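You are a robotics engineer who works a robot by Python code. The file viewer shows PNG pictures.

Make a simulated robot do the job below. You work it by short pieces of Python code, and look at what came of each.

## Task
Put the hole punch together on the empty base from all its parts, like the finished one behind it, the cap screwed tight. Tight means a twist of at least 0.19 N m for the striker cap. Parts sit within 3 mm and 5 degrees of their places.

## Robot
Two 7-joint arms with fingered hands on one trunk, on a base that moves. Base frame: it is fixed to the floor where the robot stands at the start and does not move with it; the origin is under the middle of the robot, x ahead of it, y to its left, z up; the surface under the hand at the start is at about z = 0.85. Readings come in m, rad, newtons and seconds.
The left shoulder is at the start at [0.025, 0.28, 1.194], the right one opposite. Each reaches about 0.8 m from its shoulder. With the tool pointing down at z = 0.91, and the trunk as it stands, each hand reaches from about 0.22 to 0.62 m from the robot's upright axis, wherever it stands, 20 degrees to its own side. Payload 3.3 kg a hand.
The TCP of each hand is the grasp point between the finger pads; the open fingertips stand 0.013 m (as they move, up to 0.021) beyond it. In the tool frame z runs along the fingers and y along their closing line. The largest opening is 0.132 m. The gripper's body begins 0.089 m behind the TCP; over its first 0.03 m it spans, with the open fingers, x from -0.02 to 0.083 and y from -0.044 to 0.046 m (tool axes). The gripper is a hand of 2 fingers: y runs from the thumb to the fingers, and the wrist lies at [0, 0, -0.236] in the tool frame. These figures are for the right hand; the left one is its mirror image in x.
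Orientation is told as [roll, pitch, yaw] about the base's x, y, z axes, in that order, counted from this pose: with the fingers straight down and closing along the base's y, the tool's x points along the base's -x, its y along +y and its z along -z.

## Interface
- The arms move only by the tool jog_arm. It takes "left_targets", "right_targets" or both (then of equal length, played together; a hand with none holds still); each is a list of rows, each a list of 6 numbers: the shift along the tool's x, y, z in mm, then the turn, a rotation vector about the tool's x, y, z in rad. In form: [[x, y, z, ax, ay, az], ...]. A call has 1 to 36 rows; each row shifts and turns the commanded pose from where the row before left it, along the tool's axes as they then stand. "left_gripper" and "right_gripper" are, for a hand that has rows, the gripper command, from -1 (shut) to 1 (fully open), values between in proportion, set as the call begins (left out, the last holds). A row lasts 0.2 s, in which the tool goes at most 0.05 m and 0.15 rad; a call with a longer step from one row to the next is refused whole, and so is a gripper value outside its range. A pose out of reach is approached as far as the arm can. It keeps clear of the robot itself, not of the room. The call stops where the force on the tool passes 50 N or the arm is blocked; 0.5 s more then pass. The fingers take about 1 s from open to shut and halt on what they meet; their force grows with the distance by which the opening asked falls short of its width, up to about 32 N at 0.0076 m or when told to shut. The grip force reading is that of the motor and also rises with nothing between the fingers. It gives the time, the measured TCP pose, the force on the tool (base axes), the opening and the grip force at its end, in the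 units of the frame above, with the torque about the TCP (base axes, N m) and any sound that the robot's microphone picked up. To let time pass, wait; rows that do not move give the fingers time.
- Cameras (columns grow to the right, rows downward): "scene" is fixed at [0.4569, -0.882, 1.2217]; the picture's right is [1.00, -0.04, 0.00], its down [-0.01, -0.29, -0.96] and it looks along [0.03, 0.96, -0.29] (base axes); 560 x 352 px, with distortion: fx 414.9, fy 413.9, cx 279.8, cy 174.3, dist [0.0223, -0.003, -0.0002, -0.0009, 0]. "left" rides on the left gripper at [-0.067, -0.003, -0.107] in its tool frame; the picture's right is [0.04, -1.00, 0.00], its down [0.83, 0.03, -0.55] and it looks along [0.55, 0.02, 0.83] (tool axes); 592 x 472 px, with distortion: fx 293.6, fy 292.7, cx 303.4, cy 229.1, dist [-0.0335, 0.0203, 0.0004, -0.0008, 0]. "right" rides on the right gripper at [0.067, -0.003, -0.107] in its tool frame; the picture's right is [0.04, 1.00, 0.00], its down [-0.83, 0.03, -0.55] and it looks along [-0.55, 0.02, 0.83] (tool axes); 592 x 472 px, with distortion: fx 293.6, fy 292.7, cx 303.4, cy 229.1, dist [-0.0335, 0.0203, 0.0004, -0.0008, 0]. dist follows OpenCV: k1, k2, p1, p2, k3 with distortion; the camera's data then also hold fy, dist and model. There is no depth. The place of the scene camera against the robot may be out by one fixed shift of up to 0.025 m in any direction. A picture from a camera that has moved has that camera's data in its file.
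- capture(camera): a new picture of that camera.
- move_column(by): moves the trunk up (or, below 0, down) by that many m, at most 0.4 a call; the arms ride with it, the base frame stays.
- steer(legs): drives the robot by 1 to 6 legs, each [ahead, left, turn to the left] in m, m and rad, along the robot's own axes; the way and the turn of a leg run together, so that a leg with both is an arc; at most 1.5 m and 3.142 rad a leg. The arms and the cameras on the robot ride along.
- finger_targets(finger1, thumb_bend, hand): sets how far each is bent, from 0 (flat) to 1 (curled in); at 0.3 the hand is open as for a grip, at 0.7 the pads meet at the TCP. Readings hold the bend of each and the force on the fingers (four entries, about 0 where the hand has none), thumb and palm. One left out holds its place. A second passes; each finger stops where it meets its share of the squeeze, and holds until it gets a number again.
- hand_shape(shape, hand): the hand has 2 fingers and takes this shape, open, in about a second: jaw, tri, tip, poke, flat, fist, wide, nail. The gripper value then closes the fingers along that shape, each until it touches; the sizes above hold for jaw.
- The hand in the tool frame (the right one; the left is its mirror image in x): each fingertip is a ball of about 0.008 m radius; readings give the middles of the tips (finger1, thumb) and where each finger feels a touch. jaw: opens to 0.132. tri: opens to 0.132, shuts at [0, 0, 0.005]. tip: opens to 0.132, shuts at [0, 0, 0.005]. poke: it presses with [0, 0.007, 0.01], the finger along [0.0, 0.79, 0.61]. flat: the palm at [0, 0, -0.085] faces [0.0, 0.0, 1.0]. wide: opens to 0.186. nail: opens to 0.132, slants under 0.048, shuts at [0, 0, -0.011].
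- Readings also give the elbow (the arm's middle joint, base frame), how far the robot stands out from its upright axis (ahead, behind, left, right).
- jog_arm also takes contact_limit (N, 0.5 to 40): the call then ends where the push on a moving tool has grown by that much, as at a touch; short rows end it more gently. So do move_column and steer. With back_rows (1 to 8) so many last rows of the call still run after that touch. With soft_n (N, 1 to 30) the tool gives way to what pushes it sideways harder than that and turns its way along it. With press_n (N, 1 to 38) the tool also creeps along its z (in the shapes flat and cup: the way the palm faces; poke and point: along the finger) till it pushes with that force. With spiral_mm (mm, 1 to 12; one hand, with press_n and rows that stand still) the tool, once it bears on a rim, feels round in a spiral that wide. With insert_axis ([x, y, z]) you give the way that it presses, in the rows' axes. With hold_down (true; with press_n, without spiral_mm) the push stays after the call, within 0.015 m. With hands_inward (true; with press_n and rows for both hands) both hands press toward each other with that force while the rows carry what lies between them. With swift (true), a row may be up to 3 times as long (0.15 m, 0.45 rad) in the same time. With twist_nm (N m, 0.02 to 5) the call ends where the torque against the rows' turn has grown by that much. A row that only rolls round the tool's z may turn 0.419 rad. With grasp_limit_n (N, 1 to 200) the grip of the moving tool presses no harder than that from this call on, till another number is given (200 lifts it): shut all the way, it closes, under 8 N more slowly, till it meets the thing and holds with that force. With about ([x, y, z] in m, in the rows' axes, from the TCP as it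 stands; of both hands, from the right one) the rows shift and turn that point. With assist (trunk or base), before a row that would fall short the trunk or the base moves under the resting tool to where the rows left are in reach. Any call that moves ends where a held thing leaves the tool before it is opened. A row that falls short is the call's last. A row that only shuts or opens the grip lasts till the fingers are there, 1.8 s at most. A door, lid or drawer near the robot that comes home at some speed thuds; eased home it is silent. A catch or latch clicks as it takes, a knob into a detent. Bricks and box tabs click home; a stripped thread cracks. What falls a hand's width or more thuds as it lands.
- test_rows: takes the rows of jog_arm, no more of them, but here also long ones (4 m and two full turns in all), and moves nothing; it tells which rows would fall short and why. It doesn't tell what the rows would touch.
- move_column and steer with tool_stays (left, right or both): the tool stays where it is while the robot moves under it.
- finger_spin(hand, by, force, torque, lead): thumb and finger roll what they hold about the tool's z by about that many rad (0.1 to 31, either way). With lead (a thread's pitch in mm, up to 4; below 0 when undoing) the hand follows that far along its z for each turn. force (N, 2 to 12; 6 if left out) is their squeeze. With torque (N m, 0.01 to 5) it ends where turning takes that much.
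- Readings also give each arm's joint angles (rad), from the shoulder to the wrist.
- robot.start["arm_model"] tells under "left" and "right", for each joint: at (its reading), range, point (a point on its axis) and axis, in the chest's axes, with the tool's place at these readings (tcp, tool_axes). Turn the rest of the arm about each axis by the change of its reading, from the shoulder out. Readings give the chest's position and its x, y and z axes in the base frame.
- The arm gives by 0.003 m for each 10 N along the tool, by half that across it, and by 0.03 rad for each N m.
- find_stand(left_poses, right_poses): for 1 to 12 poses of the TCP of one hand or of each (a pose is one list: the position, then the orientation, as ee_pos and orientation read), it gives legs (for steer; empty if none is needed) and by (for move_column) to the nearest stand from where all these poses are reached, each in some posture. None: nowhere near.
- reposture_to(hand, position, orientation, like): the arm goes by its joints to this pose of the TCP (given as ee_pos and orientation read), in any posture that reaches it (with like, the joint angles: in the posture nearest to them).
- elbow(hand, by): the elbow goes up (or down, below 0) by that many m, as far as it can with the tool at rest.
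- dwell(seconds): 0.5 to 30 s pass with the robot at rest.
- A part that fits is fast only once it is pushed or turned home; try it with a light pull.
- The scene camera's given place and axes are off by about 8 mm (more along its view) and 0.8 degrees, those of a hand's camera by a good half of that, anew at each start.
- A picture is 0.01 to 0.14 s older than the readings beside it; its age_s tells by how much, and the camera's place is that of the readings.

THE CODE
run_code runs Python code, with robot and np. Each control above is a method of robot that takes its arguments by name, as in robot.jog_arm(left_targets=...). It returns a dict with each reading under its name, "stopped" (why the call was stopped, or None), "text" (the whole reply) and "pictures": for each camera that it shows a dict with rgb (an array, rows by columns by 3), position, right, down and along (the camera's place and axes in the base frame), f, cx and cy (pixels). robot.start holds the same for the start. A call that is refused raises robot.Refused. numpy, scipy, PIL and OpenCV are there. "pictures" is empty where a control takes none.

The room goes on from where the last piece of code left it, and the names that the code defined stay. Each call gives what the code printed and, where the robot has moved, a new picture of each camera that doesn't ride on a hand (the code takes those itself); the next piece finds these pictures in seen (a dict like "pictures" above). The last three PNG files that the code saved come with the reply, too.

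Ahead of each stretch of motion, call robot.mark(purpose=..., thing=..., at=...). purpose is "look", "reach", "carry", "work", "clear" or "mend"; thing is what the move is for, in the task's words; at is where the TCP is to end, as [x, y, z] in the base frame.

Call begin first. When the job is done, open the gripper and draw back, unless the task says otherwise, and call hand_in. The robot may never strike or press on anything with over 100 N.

Request:
begin()

```text
The code runs in /workdir/runs/start0.
t: 0.0
left_ee_pos: [0.3897, 0.1242, 1.2144]
left_orientation: [-0.001, 0.001, 0.002]
left_contact_force: [0.1, 0.1, 0.0]
left_moment: [-0.03, 0.01, 0.0]
left_opening: 0.1318
left_finger_force: 0.0
left_shape: jaw
left_bend: [0.3, 0.3]
left_finger forces: [0.1, 0.0, 0.0, 0.0, 0.1, 0.1]
left_fingertips: [[-0.0009, 0.0739, 0.0051], [-0.0004, -0.0752, 0.0055]]
left_joint angles: [2.772, -0.155, -2.522, 1.232, -0.972, 1.44, -1.911]
left_elbow: [0.1564, 0.2191, 1.4455]
right_ee_pos: [0.355, -0.2033, 1.1502]
right_orientation: [0.001, 0.001, 0.001]
right_contact_force: [0.7, -0.1, 0.5]
right_moment: [-0.01, -0.01, 0.0]
right_opening: 0.1318
right_finger_force: 0.0
right_shape: jaw
right_bend: [0.3, 0.3]
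right_finger forces: [0.0, 0.0, 0.1, 0.0, 0.0, 0.0]
right_fingertips: [[0.0003, 0.0744, 0.0048], [0.0003, -0.0739, 0.005]]
right_joint angles: [2.585, 0.33, -2.009, 1.67, -1.461, 0.904, 1.176]
right_elbow: [0.1934, -0.3476, 1.4237]
trunk travel left (down, up): [-0.475, 0.286]
robot x, y, heading: [-0.0024, -0.0005, -0.002]
stands out: [0.481, 0.28, 0.339, 0.419]
chest position: [0.0099, -0.0008, 1.1926]
chest axes: [[0.9996, 0.0, -0.0292], [0.0, 1.0, 0.0006], [0.0292, -0.0006, 0.9996]]
at 0 s; pictures: scene
```

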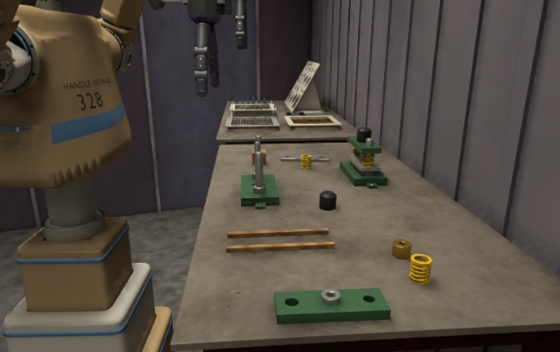

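```python
from PIL import Image
import cv2, json
print(robot.start.keys())
print(robot.start['arm_model'])
def save(p,name,scale=1):
    im=Image.fromarray(p['rgb'])
    if scale!=1: im=im.resize((im.width*scale,im.height*scale),Image.LANCZOS)
    im.save(name)
P={}
for c in ['scene','left','right']:
    r=robot.capture(camera=c)
    p=r['pictures'][c]; P[c]=p
    print(c,{k:v for k,v in p.items() if k!='rgb'})
    save(p,c+'0.png',3 if c=='scene' else 2)
```

```text
dict_keys(['stopped', 'text', 't', 'left_ee_pos', 'left_orientation', 'left_contact_force', 'left_moment', 'left_opening', 'left_finger_force', 'left_shape', 'left_bend', 'left_finger forces', 'left_fingertips', 'left_joint angles', 'left_elbow', 'right_ee_pos', 'right_orientation', 'right_contact_force', 'right_moment', 'right_opening', 'right_finger_force', 'right_shape', 'right_bend', 'right_finger forces', 'right_fingertips', 'right_joint angles', 'right_elbow', 'trunk travel left (down, up)', 'robot x, y, heading', 'stands out', 'chest position', 'chest axes', 'pictures', 'arm_model'])
{'left': {'at': [2.77176, -0.15603, -2.52252, 1.23273, -0.97215, 1.4392, -1.91096], 'range': [[-1.15192, 2.96706], [-0.40143, 2.56563], [-2.56563, 2.56563], [0.03491, 2.51327], [-1.46608, 1.46608], [-2.00713, 2.00713], [-3.00197, 3.00197]], 'point': [[0.016, 0.2149, 0.0007], [0.016, 0.281, 0.0007], [0.047, 0.2675, 0.0813], [0.1397, 0.2197, 0.2586], [0.3016, 0.1036, 0.2772], [0.368, 0.127, 0.27], [0.3697, 0.127, 0.215]], 'axis': [[0.0, -1.0, 0.0006], [-0.9336, 0.0002, 0.3584], [-0.354, 0.1548, -0.9223], [0.5871, 0.8044, -0.0904], [-0.0925, -0.0442, -0.9947], [-0.3335, 0.9427, -0.0109], [-0.0315, 0.0004, 0.9995]], 'slides': [False, False, False, False, False, False, False], 'tcp': [0.3754, 0.1269, 0.0338], 'tool_axes': [[-0.9995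, 0.0, -0.0315], [0.0, 1.0, -0.0004], [0.0315, -0.0004, -0.9995]]}, 'right': {'at': [2.58483, 0.33039, -2.0087, 1.66958, -1.46084, 0.90338, 1.17635], 'range': [[-1.15192, 2.96706], [-0.40143, 2.56563], [-2.56563, 2.56563], [0.03491, 2.51327], [-1.46608, 1.46608], [-2.00713, 2.00713], [-3.00197, 3.00197]], 'point': [[0.016, -0.2134, 0.001], [0.016, -0.2795, 0.0011], [0.0595, -0.3078, 0.0714], [0.1754, -0.3495, 0.2362], [0.2827, -0.1811, 0.2484], [0.3354, -0.2025, 0.2063], [0.3372, -0.2025, 0.1513]], 'axis': [[0.0, -1.0, 0.0006], [0.8507, -0.0004, -0.5256], [0.4972, -0.3239, 0.8049], [-0.6981, 0.4015, 0.5928], [0.5456, -0.2379, 0.8036], [0.3843, 0.9231, 0.0123], [0.0325, -0.0002, -0.9995]], 'slides': [False, False, False, False, False, False, False], 'tcp': [0.343, -0.2026, -0.0299], 'tool_axes': [[-0.9995, 0.0003, -0.0325], [0.0003, 1.0, -0.0002], [0.0325, -0.0002, -0.9995]]}}
scene {'position': array([ 0.4569, -0.882 ,  1.2217]), 'right': array([ 0.9994, -0.0354,  0.    ]), 'down': array([-0.0102, -0.2872, -0.9578]), 'along': array([ 0.034 ,  0.9572, -0.2874]), 'f': 414.9, 'cx': 279.8, 'cy': 174.3, 'fy': 413.9, 'dist': array([ 0.0223, -0.003 , -0.0002, -0.0009,  0.    ]), 'model': 'radial', 'age_s': 0.093}
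left {'position': array([0.4564, 0.124 , 1.3214]), 'right': array([-0.0415, -0.9992, -0.0012]), 'down': array([-0.8314,  0.0338,  0.5547]), 'along': array([-0.5542,  0.024 , -0.8321]), 'f': 293.6, 'cx': 303.4, 'cy': 229.1, 'fy': 292.7, 'dist': array([-0.0335,  0.0203,  0.0004, -0.0008,  0.    ]), 'model': 'radial', 'age_s': 0.079}
right {'position': array([ 0.2871, -0.2061,  1.2569]), 'right': array([-0.0414,  0.9992,  0.0011]), 'down': array([0.8326, 0.0339, 0.5529]), 'along': array([ 0.5524,  0.0238, -0.8333]), 'f': 293.6, 'cx': 303.4, 'cy': 229.1, 'fy': 292.7, 'dist': array([-0.0335,  0.0203,  0.0004, -0.0008,  0.    ]), 'model': 'radial', 'age_s': 0.083}
at 0 s; pictures: scene0.png, left0.png, right0.png
```

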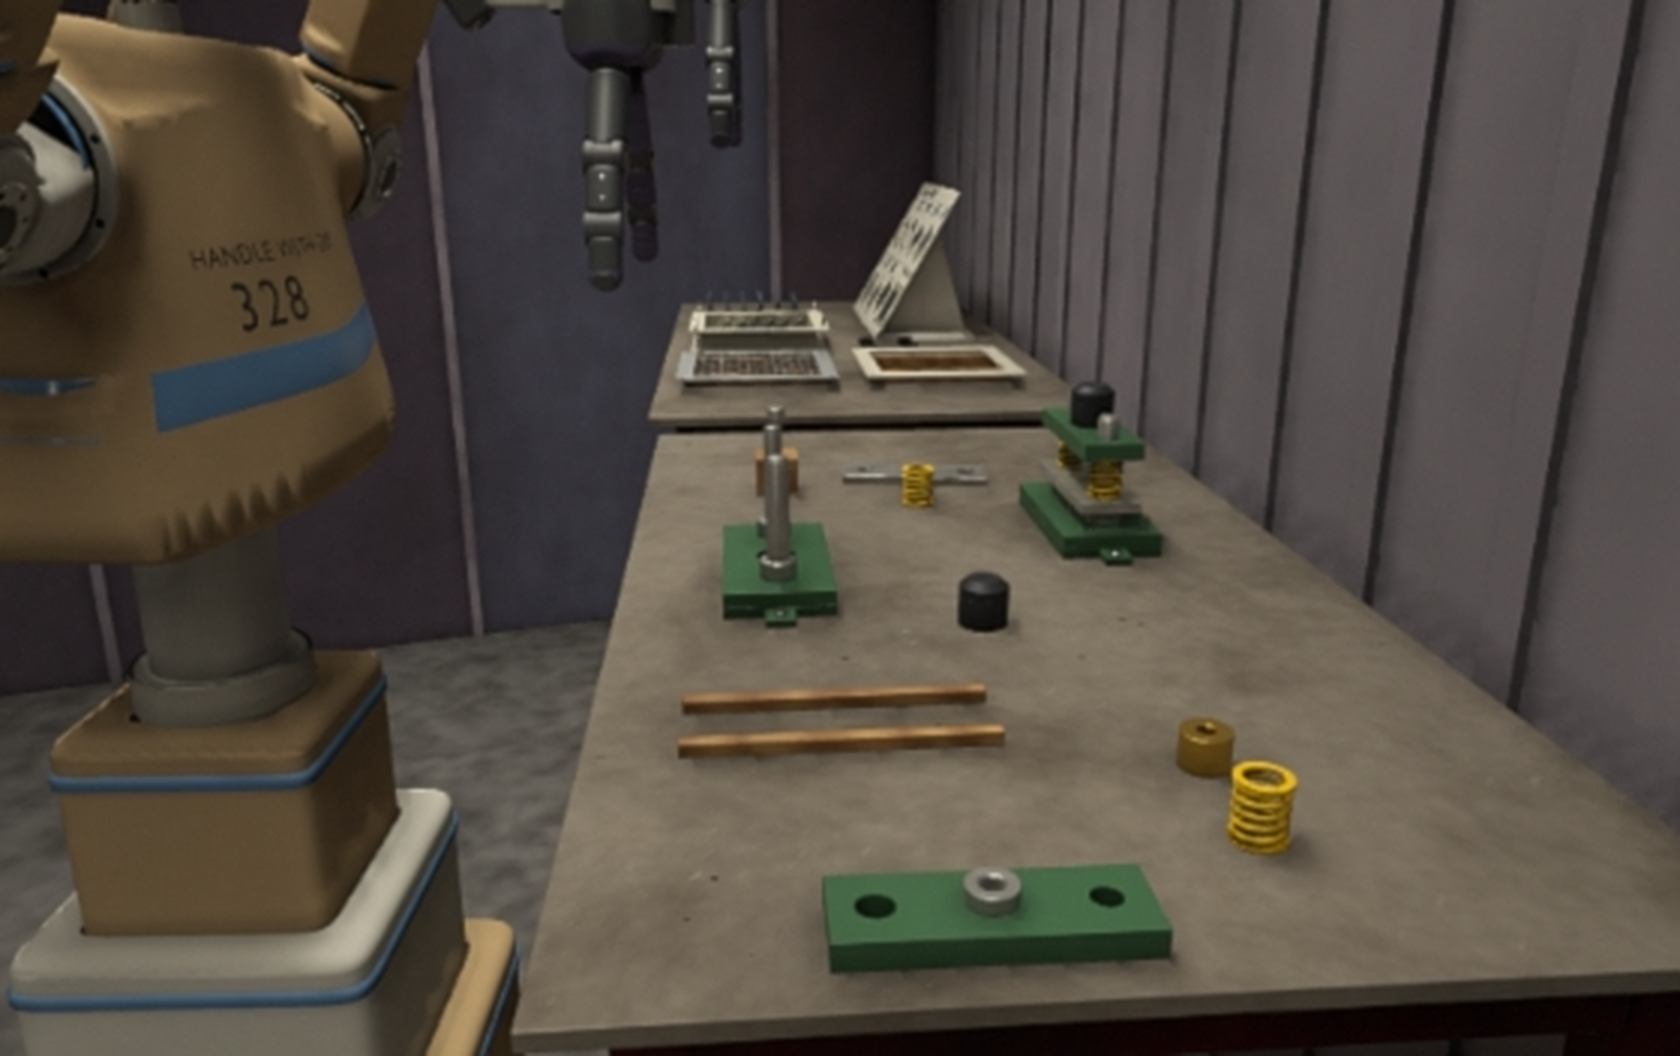

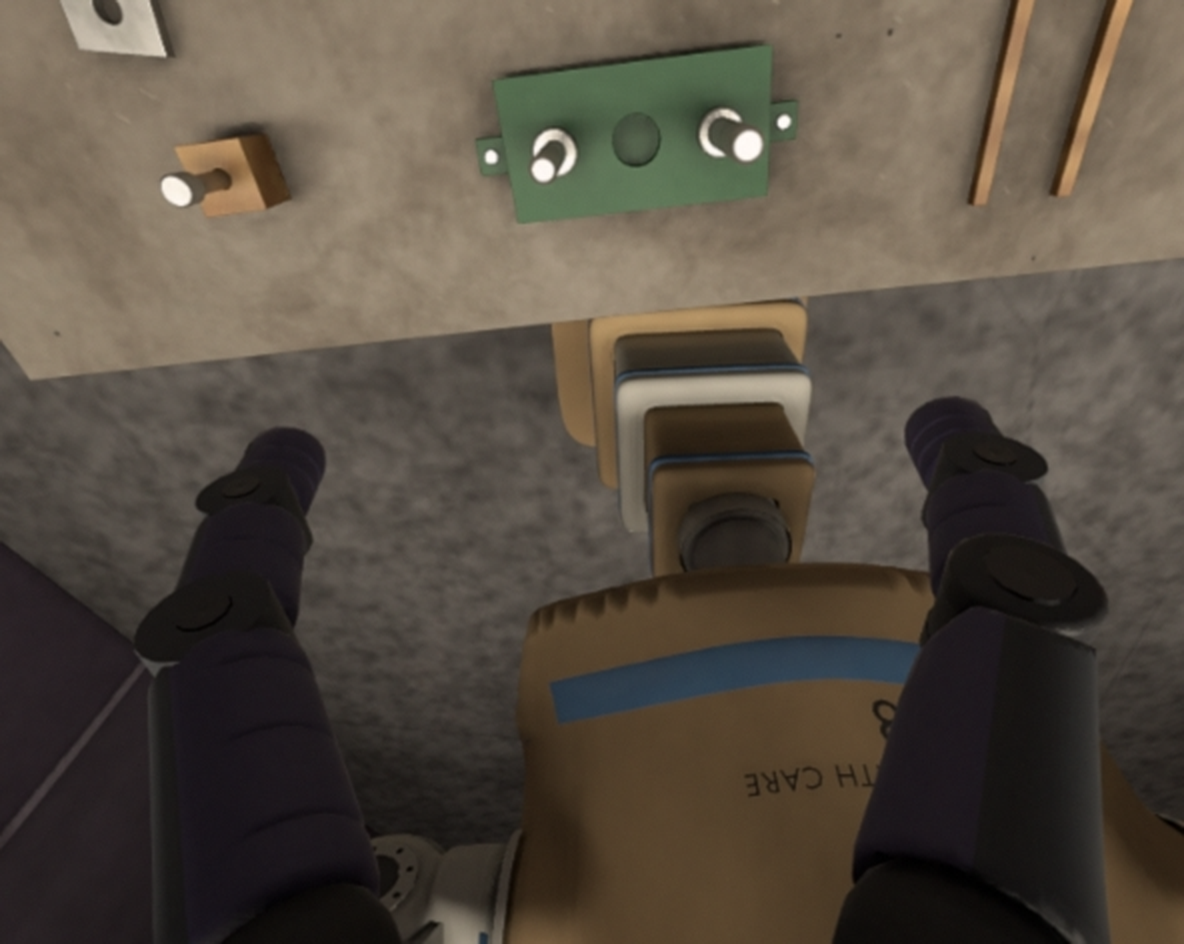

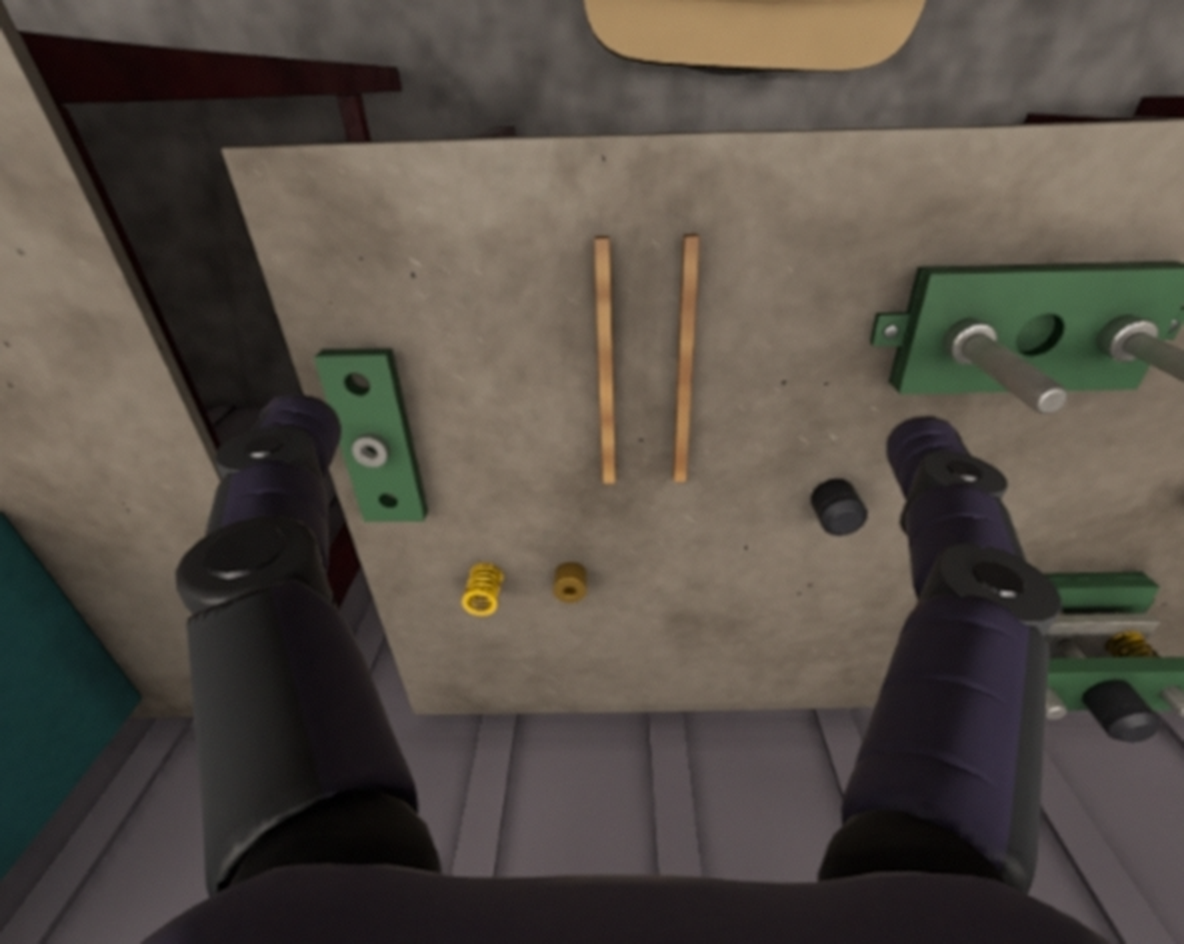

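```python
def crop(p,box,name,s=8):
    rgb=p['rgb'] if isinstance(p,dict) else p
    im=Image.fromarray(rgb).crop(box)
    im=im.resize((im.width*s,im.height*s),Image.BICUBIC); im.save(name)
# average several for denoise
def avg(c,n=8):
    ims=[];
    for i in range(n):
        p=robot.capture(camera=c)['pictures'][c]; ims.append(p['rgb'].astype(float))
    p=dict(p); p['rgb']=np.clip(np.mean(ims,0)+.5,0,255).astype(np.uint8); return p
for c in P: P[c]=avg(c)
crop(P['scene'],(325,115,405,200),'a.png',12)
crop(P['scene'],(225,125,345,220),'b.png',10)
crop(P['right'],(492,270,592,390),'c.png',9)
print(robot.capture(camera='scene')['t'] if 't' in robot.capture(camera='scene') else robot.capture(camera='scene').keys())
```

```text
dict_keys(['stopped', 'text', 'taken', 'pictures'])
at 0 s; pictures: a.png, b.png, c.png
```

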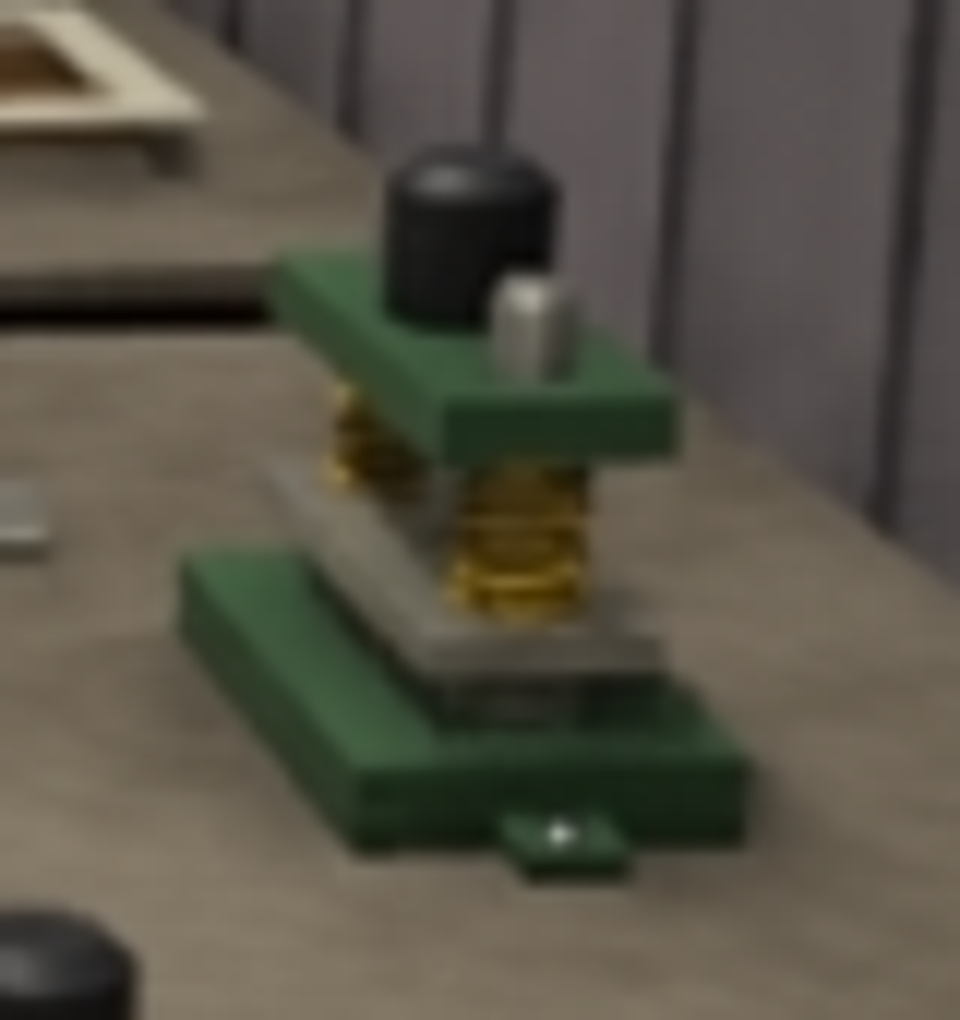

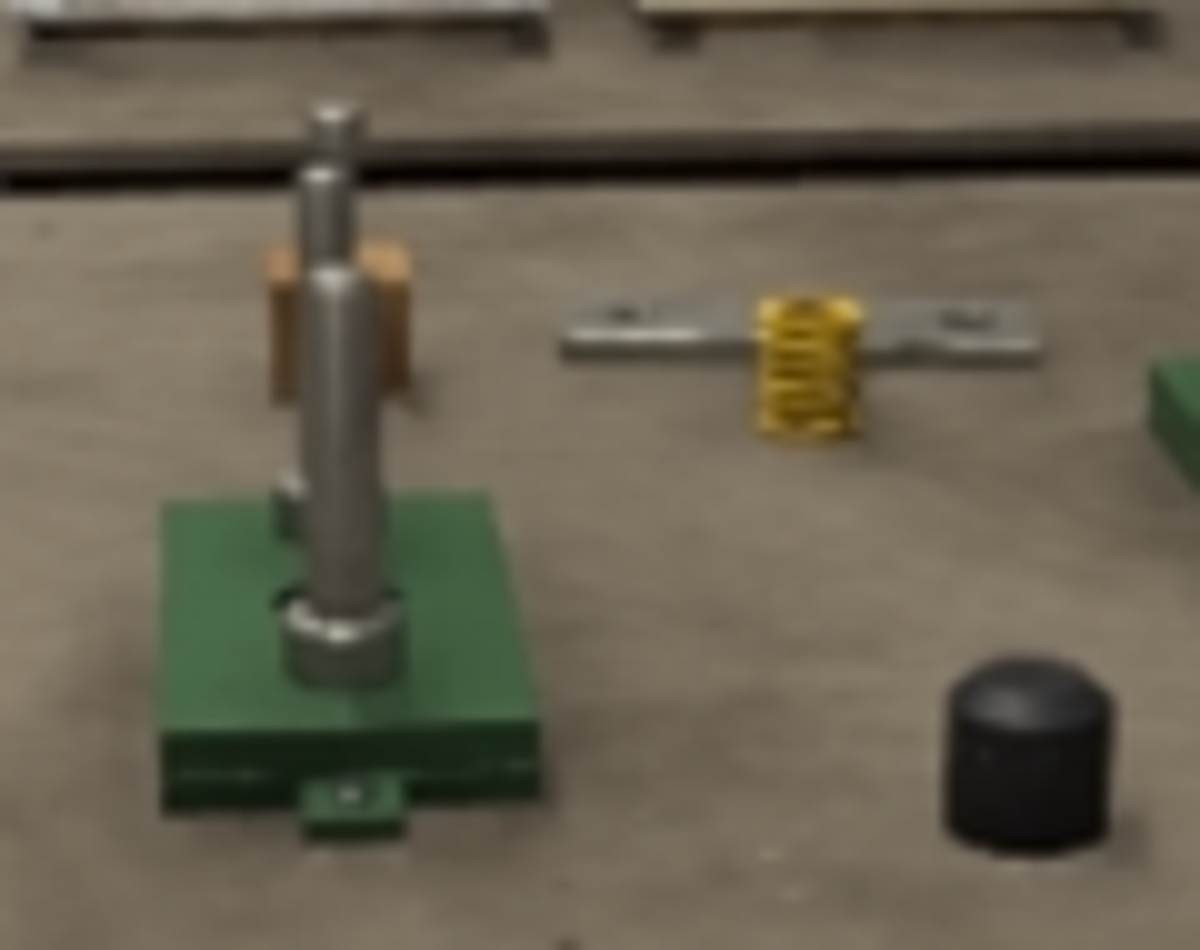

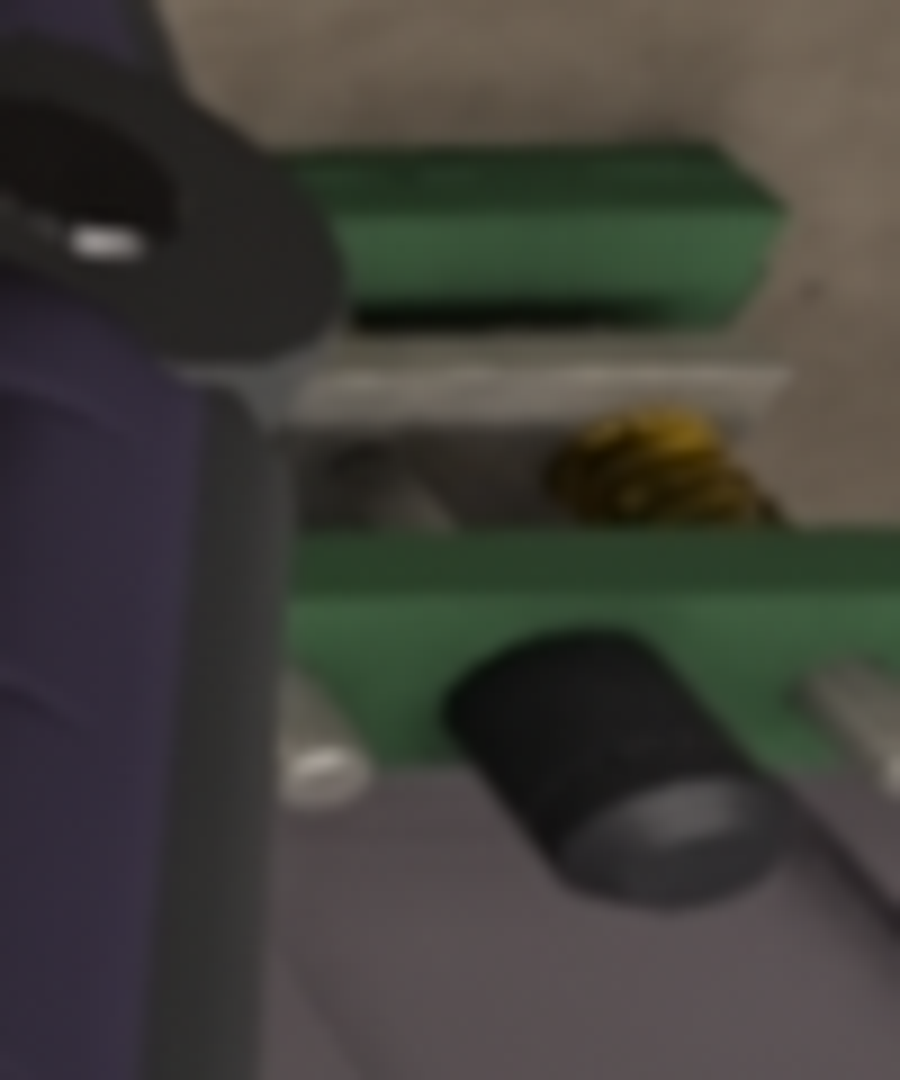

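```python
from scipy.spatial.transform import Rotation as Rot
from scipy.optimize import least_squares
np.set_printoptions(precision=4,suppress=True,linewidth=150)
def Kof(p): return np.array([[p['f'],0,p['cx']],[0,p['fy'],p['cy']],[0,0,1.]])
def Rof(p):
    M=np.array([p['right'],p['down'],p['along']]).T
    U,_,V=np.linalg.svd(M); return U@V
def ray(p,u,v):
    n=cv2.undistortPoints(np.array([[[u,v]]],float),Kof(p),np.array(p['dist'],float))[0,0]
    d=Rof(p)@np.array([n[0],n[1],1]); return np.array(p['position'],float),d/np.linalg.norm(d)
def onz(p,u,v,z):
    o,d=ray(p,u,v); return o+d*(z-o[2])/d[2]
def proj(p,X):
    X=np.atleast_2d(np.array(X,float)); c=(X-p['position'])@Rof(p)
    return cv2.projectPoints(c,np.zeros(3),np.zeros(3),Kof(p),np.array(p['dist'],float))[0][:,0]
def tri(*obs):
    A=np.zeros((3,3));b=np.zeros(3);rs=[ray(*o) for o in obs]
    for o,d in rs:
        M=np.eye(3)-np.outer(d,d);A+=M;b+=M@o
    X=np.linalg.solve(A,b)
    return X,[round(float(np.linalg.norm(np.cross(X-o,d))),4) for o,d in rs]
S,L,R=P['scene'],P['left'],P['right']
f2=lambda u,v:((u+.5)/2-.5,(v+.5)/2-.5)
f3=lambda u,v:((u+.5)/3-.5,(v+.5)/3-.5)
print('thick post top',tri((L,*f2(746,146)),(R,*f2(1051,400))),tri((L,*f2(746,146)),(R,*f2(1051,400)),(S,257.9,151.7)))
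print('screw',tri((L,*f2(783,122)),(R,*f2(891,330))))
print('base corner',tri((L,*f2(767,194)),(R,*f2(931,269))))
print('base corner',tri((L,*f2(771,46)),(R,*f2(901,392))))
print('rail end',tri((L,*f2(980,203)),(R,*f2(691,239))), tri((L,*f2(1063,195)),(R,*f2(602,241))))
print('recess',tri((L,*f2(636,139)),(R,*f2(1040,334))))
for n,(u,v),z in [('bar big',(357,383),.865),('bar small',(388,500),.865),('boss',(370,452),.873),('spring',(480,601),.885),('die',(570,590),.87),('cap',(845,518),.88)]:
    print(n,onz(R,*f2(u,v),z))
for n,(u,v),z in [('thin post',(543,170),.96),('pin',(176,189),.94),('plate hole',(108,8),.856),('plate c',(78,49),.856),('plate c',(167,56),.856)]:
    print(n,onz(L,*f2(u,v),z))
for n,(u,v),z in [('spring2',(918,503),.85),('spring1',(1260,840),.85),('die',(1205,765),.85),('cap',(983,620),.85),('plate l',(845,485),.85),('plate r',(987,485),.85),('block',(777,495),.85),('barL',(830,970),.85),('barR',(1171,957),.85),('fin',(1064,558),.85),('fin',(1161,554),.85),('base',(724,618),.85),('base',(836,614),.85)]:
    print(n,onz(S,*f3(u,v),z))
crop(P['right'],(140,160,310,320),'a.png',7)
crop(P['left'],(220,10,420,130),'b.png',7)
crop(P['scene'],(260,230,450,335),'c.png',8)
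```

```text
thick post top (array([0.4242, 0.0497, 0.97  ]), [0.0041, 0.0041]) (array([0.4286, 0.0495, 0.9866]), [0.0085, 0.0131, 0.0148])
screw (array([0.4269, 0.0035, 0.8626]), [0.0039, 0.0039])
base corner (array([0.3819, 0.0124, 0.8711]), [0.0031, 0.0031])
base corner (array([0.4699, 0.0191, 0.8742]), [0.0035, 0.0035])
rail end (array([ 0.3704, -0.1462,  0.8663]), [0.0042, 0.0042]) (array([ 0.3737, -0.2033,  0.8687]), [0.004, 0.004])
recess (array([0.4214, 0.1046, 0.8723]), [0.0042, 0.0042])
bar big [ 0.4869 -0.3829  0.865 ]
bar small [ 0.5963 -0.3779  0.865 ]
boss [ 0.5428 -0.3807  0.873 ]
spring [ 0.6939 -0.3046  0.885 ]
die [ 0.6919 -0.2236  0.87  ]
cap [0.5882 0.0047 0.88  ]
thin post [0.4119 0.1622 0.96  ]
pin [0.4092 0.3868 0.94  ]
plate hole [0.5032 0.4386 0.856 ]
plate c [0.4832 0.4692 0.856 ]
plate c [0.478  0.4137 0.856 ]
spring2 [0.589  0.4332 0.85  ]
spring1 [ 0.7143 -0.2707  0.85  ]
die [ 0.7117 -0.1817  0.85  ]
cap [0.6087 0.0752 0.85  ]
plate l [0.5117 0.5131 0.85  ]
plate r [0.6764 0.5073 0.85  ]
block [0.4335 0.472  0.85  ]
barL [ 0.4699 -0.3783  0.85  ]
barR [ 0.6337 -0.3739  0.85  ]
fin [0.7095 0.2353 0.85  ]
fin [0.805  0.2443 0.85  ]
base [0.3947 0.0874 0.85  ]
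base [0.4878 0.0934 0.85  ]
at 0 s; pictures: a.png, b.png, c.png
```

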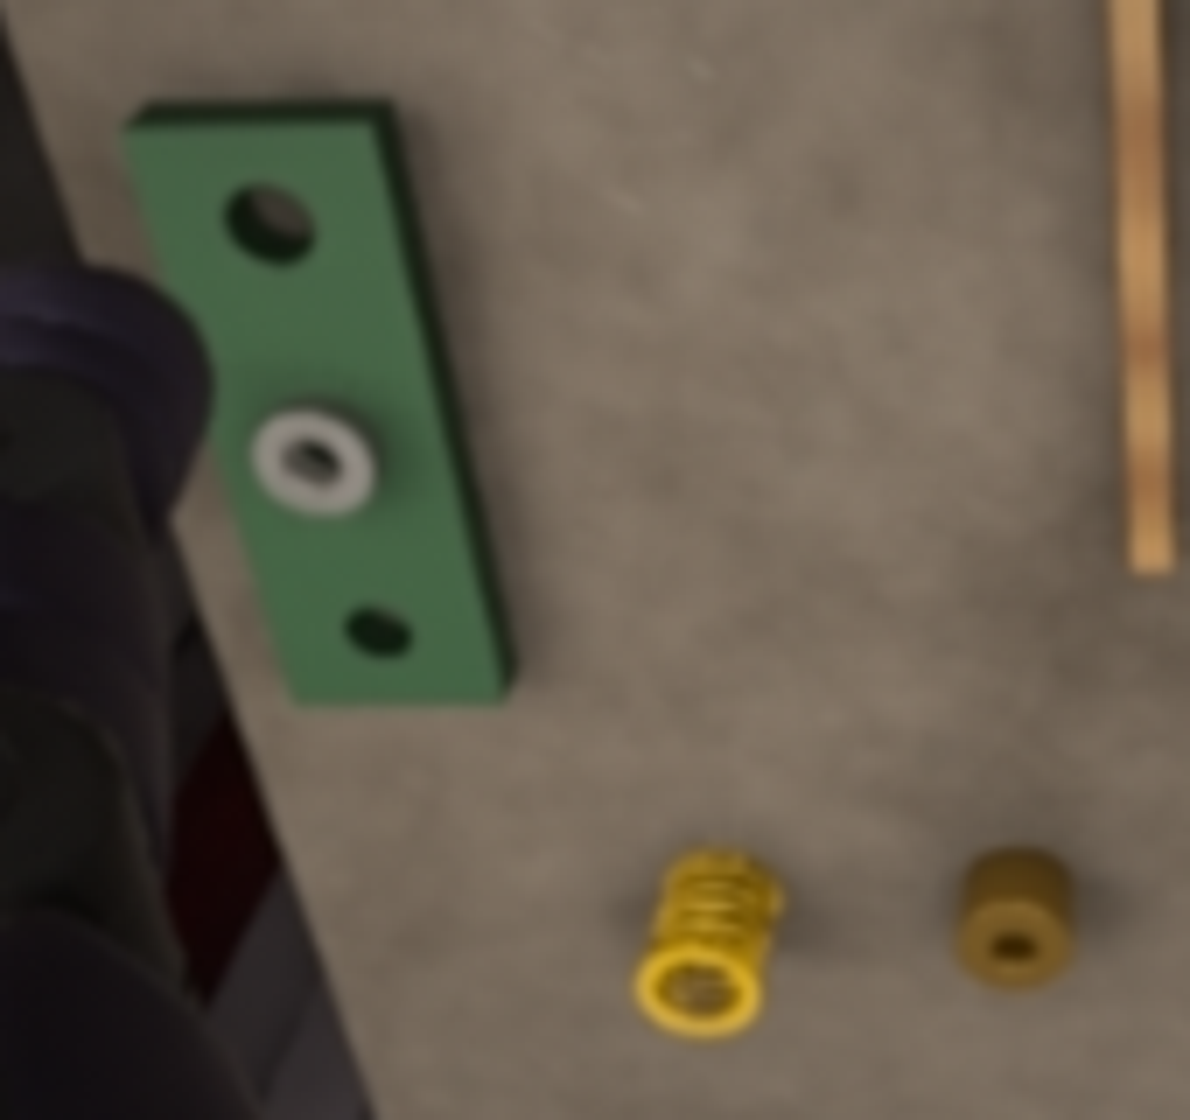

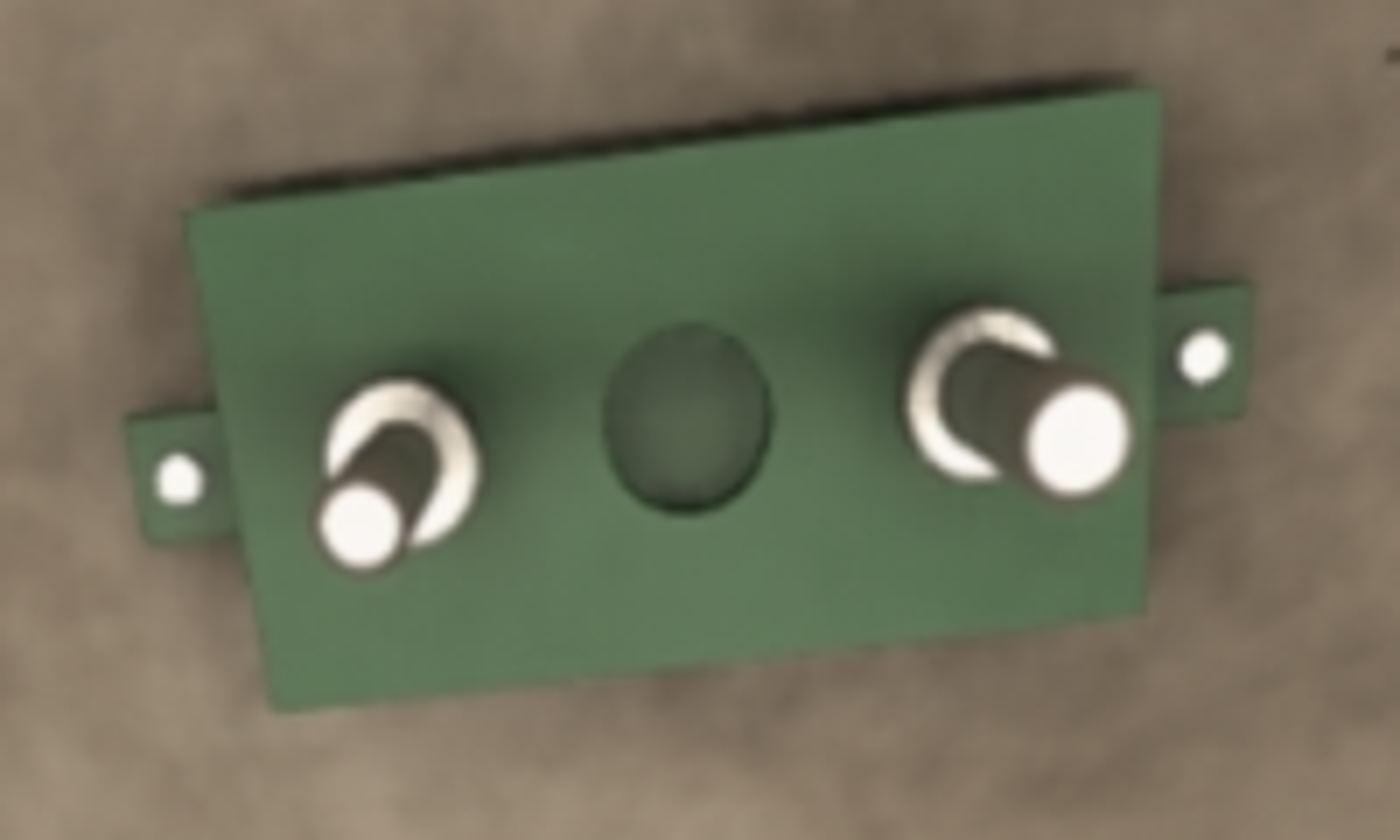

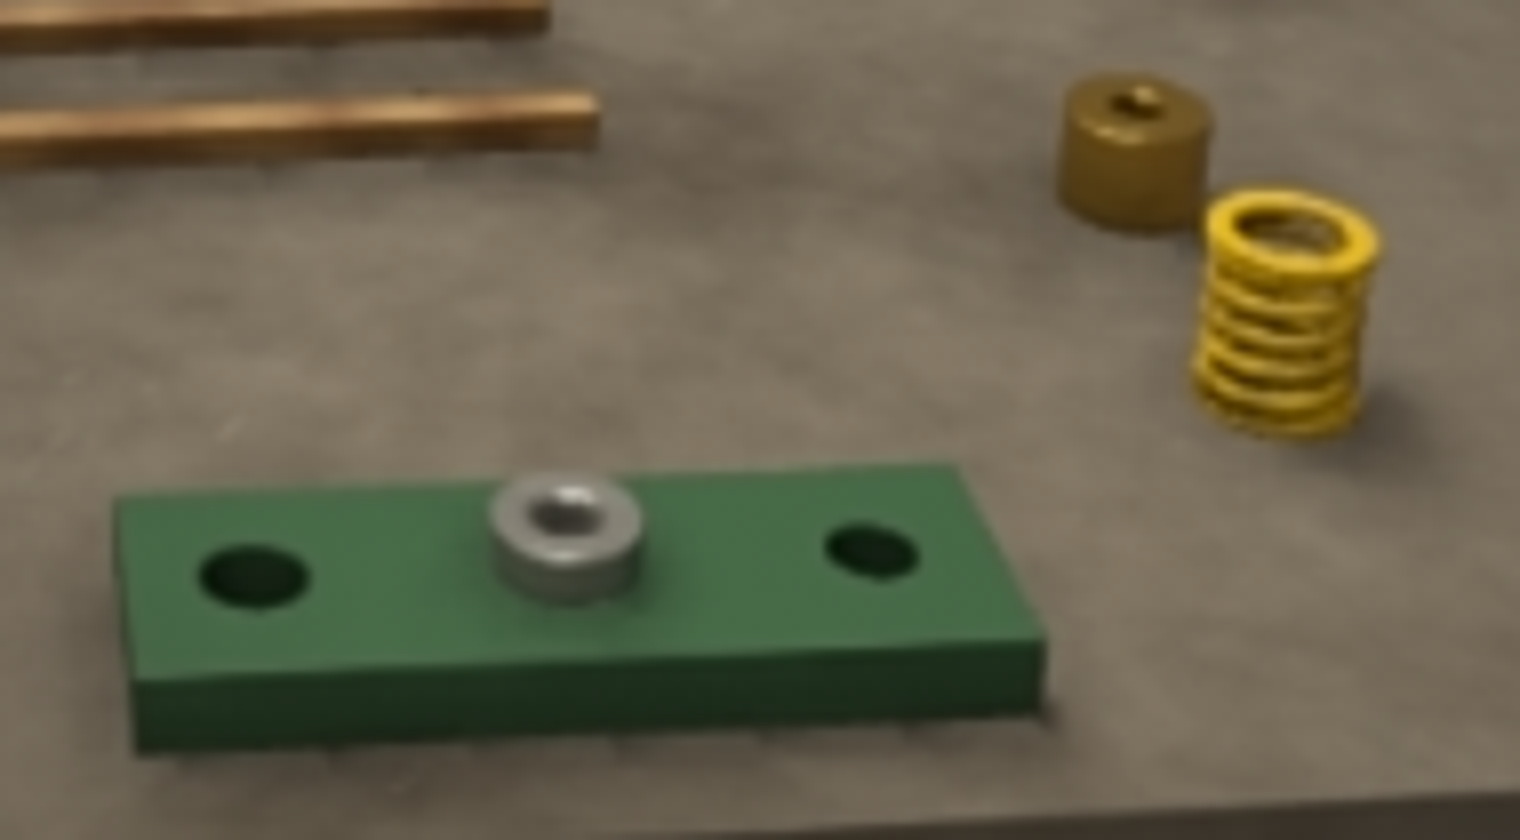

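```python
import pickle
PICS={'S0':dict(S,cam='scene'),'L0':dict(L,cam='left'),'R0':dict(R,cam='right')}
def spot(p,u,v,r=3,dark=True):
    g=cv2.GaussianBlur(p['rgb'].astype(np.float32).mean(2),(0,0),0.7)
    ui,vi=int(round(u)),int(round(v))
    w=g[vi-r:vi+r+1,ui-r:ui+r+1]; w=(np.median(w)-w) if dark else (w-np.median(w))
    w=np.clip(w-0.4*w.max(),0,None); yy,xx=np.mgrid[vi-r:vi+r+1,ui-r:ui+r+1]
    return (float((w*xx).sum()/w.sum()),float((w*yy).sum()/w.sum()))
cb=lambda box,s,u,v:(box[0]+(u+.5)/s-.5,box[1]+(v+.5)/s-.5)
bR=lambda u,v:cb((140,160),7,u,v); bL=lambda u,v:cb((220,10),7,u,v); bS=lambda u,v:cb((260,230),8,u,v); bS2=lambda u,v:cb((225,125),10,u,v)
OB={
't_sp1':{'L0':spot(L,*f2(838,35)),'R0':spot(R,*f2(826,383))},
't_sp2':{'L0':spot(L,*f2(890,32)),'R0':spot(R,*f2(784,382)),'S0':spot(S,*f3(845,658))},
't_sp3':{'L0':spot(L,*f2(1033,258)),'R0':spot(R,*f2(604,158))},
't_sp4':{'R0':spot(R,*f2(413,274)),'S0':spot(S,*f3(713,877))},
't_sp5':{'R0':spot(R,*f2(361,258)),'S0':spot(S,*f3(686,918))},
't_cornerR':{'R0':f2(222,149),'S0':f3(513,1035)},
't_cornerL':{'L0':f2(31,379),'S0':f3(659,435)},
'screwA':{'L0':bL(1204,355),'R0':spot(R,*f2(891,330),dark=False),'S0':bS2(349,795)},
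'b_c1':{'L0':bL(1146,614),'R0':f2(921,269),'S0':bS2(160,729)},
'b_c2':{'L0':bL(1162,88),'R0':f2(901,392),'S0':bS2(540,719)},
'b_c3':{'L0':bL(184,212),'R0':f2(1141,388),'S0':bS2(490,492)},
'b_c4':{'L0':bL(273,714),'S0':bS2(162,500)},
'b_recess':{'L0':bL(688,419),'R0':f2(1040,334)},
'postA':{'L0':bL(1078,439),'R0':f2(1051,400),'S0':bS2(335,272)},
'postB':{'L0':bL(361,526),'S0':bS2(324,174)},
'pin':{'L0':f2(176,189),'S0':bS2(337,110)},
'r_big':{'R0':bR(269,224),'S0':bS(254,576)},
'r_small':{'R0':bR(379,632),'S0':bS(872,551)},
'r_c1':{'R0':bR(123,127),'S0':bS(133,680)},
'r_c2':{'R0':bR(374,120),'S0':bS(114,496)},
'r_c3':{'R0':bR(503,703),'S0':bS(956,463)},
'r_c4':{'R0':bR(297,705),'S0':bS(1047,638)},
'boss':{'R0':bR(314,462),'S0':bS(566,516)},
'die':{'R0':bR(1013,945),'S0':bS(1137,105)},
'spring1':{'R0':bR(698,989),'S0':bS(1293,233)},
}
CAL={'scene':np.zeros(6),'left':np.zeros(6),'right':np.zeros(6)}
def corr(p,c=None):
    c=CAL[p['cam']] if c is None else c
    R0=Rof(p); R1=R0@Rot.from_rotvec(c[3:]).as_matrix()
    q=dict(p); q['position']=p['position']+R0@c[:3]; q['right'],q['down'],q['along']=R1.T; return q
names=list(OB)
X0=np.array([tri(*[(PICS[k],*uv) for k,uv in OB[n].items()])[0] for n in names])
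def res(x):
    c={'scene':x[:6],'left':x[6:12],'right':x[12:18]}; zt,zb,zr=x[18:21]; X=x[21:].reshape(-1,3); r=[]
    Q={k:corr(p,c[p['cam']]) for k,p in PICS.items()}
    for n,Xi in zip(names,X):
        for k,uv in OB[n].items(): r+=list((proj(Q[k],Xi)[0]-uv)/0.4)
        for pre,z in (('t_',zt),('b_',zb),('r_',zr)):
            if n.startswith(pre): r.append((Xi[2]-z)/0.0002)
    r+=list(x[:3]/0.015)+list(x[3:6]/0.01)
    for o in (6,12): r+=list(x[o:o+3]/0.003)+list(x[o+3:o+6]/0.005)
    r.append((zt-0.85)/0.01)
    return np.array(r)
sol=least_squares(res,np.r_[np.zeros(18),.85,.87,.865,X0.ravel()],loss='soft_l1',x_scale=0.01)
x=sol.x; CAL={'scene':x[:6],'left':x[6:12],'right':x[12:18]}; print(CAL,x[18:21],np.std(sol.fun))
W=dict(zip(names,x[21:].reshape(-1,3)))
for n in names: print(n,W[n],[np.round(proj(corr(PICS[k]),W[n])[0]-uv,1).tolist() for k,uv in OB[n].items()])
Sc=corr(PICS['S0']); zt=x[18]
for n,uv,z in [('spring2 bottom',bS2(808,428),zt),('cap bottom',bS2(1026,828),zt),('plate l',bS2(560,362),zt),('plate r',bS2(1043,363),zt),('fin',f3(1064,558),zt),('fin',f3(1161,554),zt)]:
    print(n,onz(Sc,*uv,z))
```

```text
{'scene': array([ 0.0047,  0.0155, -0.0033, -0.0123, -0.0217,  0.0007]), 'left': array([ 0.0012, -0.0024,  0.0011,  0.0024, -0.0018, -0.0012]), 'right': array([ 0.0017,  0.0006, -0.0064,  0.0123, -0.0067, -0.0015])} [0.8471 0.8684 0.8624] 1.0574358835451485
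t_sp1 [ 0.4742 -0.0287  0.8471] [[0.1, -0.2], [0.1, -0.3]]
t_sp2 [ 0.4748 -0.062   0.8471] [[0.1, -0.0], [0.1, -0.3], [0.2, -0.1]]
t_sp3 [ 0.324  -0.2079  0.8472] [[-0.2, -0.3], [-0.2, -0.1]]
t_sp4 [ 0.4031 -0.3393  0.8472] [[0.0, -0.1], [0.1, 0.1]]
t_sp5 [ 0.3926 -0.3738  0.8472] [[0.1, -0.1], [0.1, 0.3]]
t_cornerR [ 0.3278 -0.4504  0.847 ] [[-0.2, 0.2], [-0.2, -0.6]]
t_cornerL [0.2518 0.6498 0.8471] [[0.0, -0.1], [-0.2, -0.3]]
screwA [0.4257 0.0039 0.8561] [[-0.2, 0.5], [-0.2, 0.3], [0.2, -0.0]]
b_c1 [0.3807 0.0121 0.8683] [[0.8, 0.1], [4.1, 1.5], [-0.4, 0.6]]
b_c2 [0.4698 0.0199 0.8684] [[-0.3, 0.2], [-0.5, 0.1], [0.1, -0.0]]
b_c3 [0.4581 0.1993 0.8684] [[-0.2, 0.1], [-0.3, -0.1], [0.0, -0.1]]
b_c4 [0.3684 0.1935 0.8684] [[-0.0, -0.0], [-0.0, 0.1]]
b_recess [0.4199 0.1058 0.8683] [[0.1, -0.1], [0.2, -0.0]]
postA [0.4234 0.0504 0.9685] [[0.1, -0.0], [0.2, -0.1], [0.2, 0.2]]
postB [0.4154 0.1608 0.9671] [[-0.0, -0.1], [-0.3, -0.0]]
pin [0.4111 0.3881 0.9355] [[0.0, 0.0], [0.0, 0.0]]
r_big [ 0.4826 -0.388   0.8624] [[0.2, -0.0], [0.0, 0.4]]
r_small [ 0.5924 -0.3823  0.8624] [[0.1, -0.1], [0.1, 0.1]]
r_c1 [ 0.4613 -0.4152  0.8623] [[-0.1, 0.0], [0.0, -0.2]]
r_c2 [ 0.4579 -0.3616  0.8623] [[-0.0, 0.2], [-0.1, -0.0]]
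r_c3 [ 0.6138 -0.3549  0.8624] [[0.0, 0.1], [-0.0, 0.1]]
r_c4 [ 0.6166 -0.4073  0.8623] [[-0.1, -0.0], [0.0, -0.2]]
boss [ 0.5374 -0.385   0.8722] [[0.0, 0.1], [-0.0, 0.0]]
die [ 0.6848 -0.2266  0.87  ] [[0.0, 0.1], [-0.1, 0.1]]
spring1 [ 0.6904 -0.3084  0.8836] [[-0.0, -0.1], [0.1, -0.1]]
spring2 bottom [0.5553 0.3291 0.8471]
cap bottom [0.5815 0.0006 0.8471]
plate l [0.4806 0.4079 0.8471]
plate r [0.6366 0.4003 0.8471]
fin [0.6727 0.1519 0.8471]
fin [0.7609 0.1598 0.8471]
at 0 s; pictures: none, as the robot has not moved
```

```python
d=np.deg2rad
RP=[[.685,-.2266,.865,0,0,d(20)],[.685,-.2266,.95,0,0,d(20)],[.69,-.308,.872,0,0,d(20)],[.69,-.308,.95,0,0,d(20)],[.5374,-.385,.862,0,0,d(3)],[.5815,0,.87,0,0,d(40)],
    [.42,.106,.882,0,0,d(49)],[.42,.106,1.03,0,0,d(94)],[.42,.106,.93,0,0,d(94)],[.423,.05,1.02,0,0,d(49)]]
LP=[[.559,.43,.86,0,0,d(177)],[.555,.329,.872,0,0,d(160)],[.411,.388,.93,0,0,d(150)],[.42,.106,.89,0,0,d(94)],[.42,.106,1.06,0,0,d(94)],[.415,.161,1.02,0,0,d(130)]]
for kw in [dict(right_poses=RP),dict(left_poses=LP),dict(right_poses=RP,left_poses=LP)]:
    try:
        r=robot.find_stand(**kw); print(r['text'])
    except Exception as e: print(e)
crop(P['scene'],(140,0,280,110),'a.png',8)
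```

```text
legs: [[0.15, 0.075, 0.0], [0.0, 0.0, 0.262]]
by: 0.0
legs: [[0.15, 0.0, 0.0]]
by: 0.0
legs: None
by: None
at 0 s; pictures: scene, a.png
```

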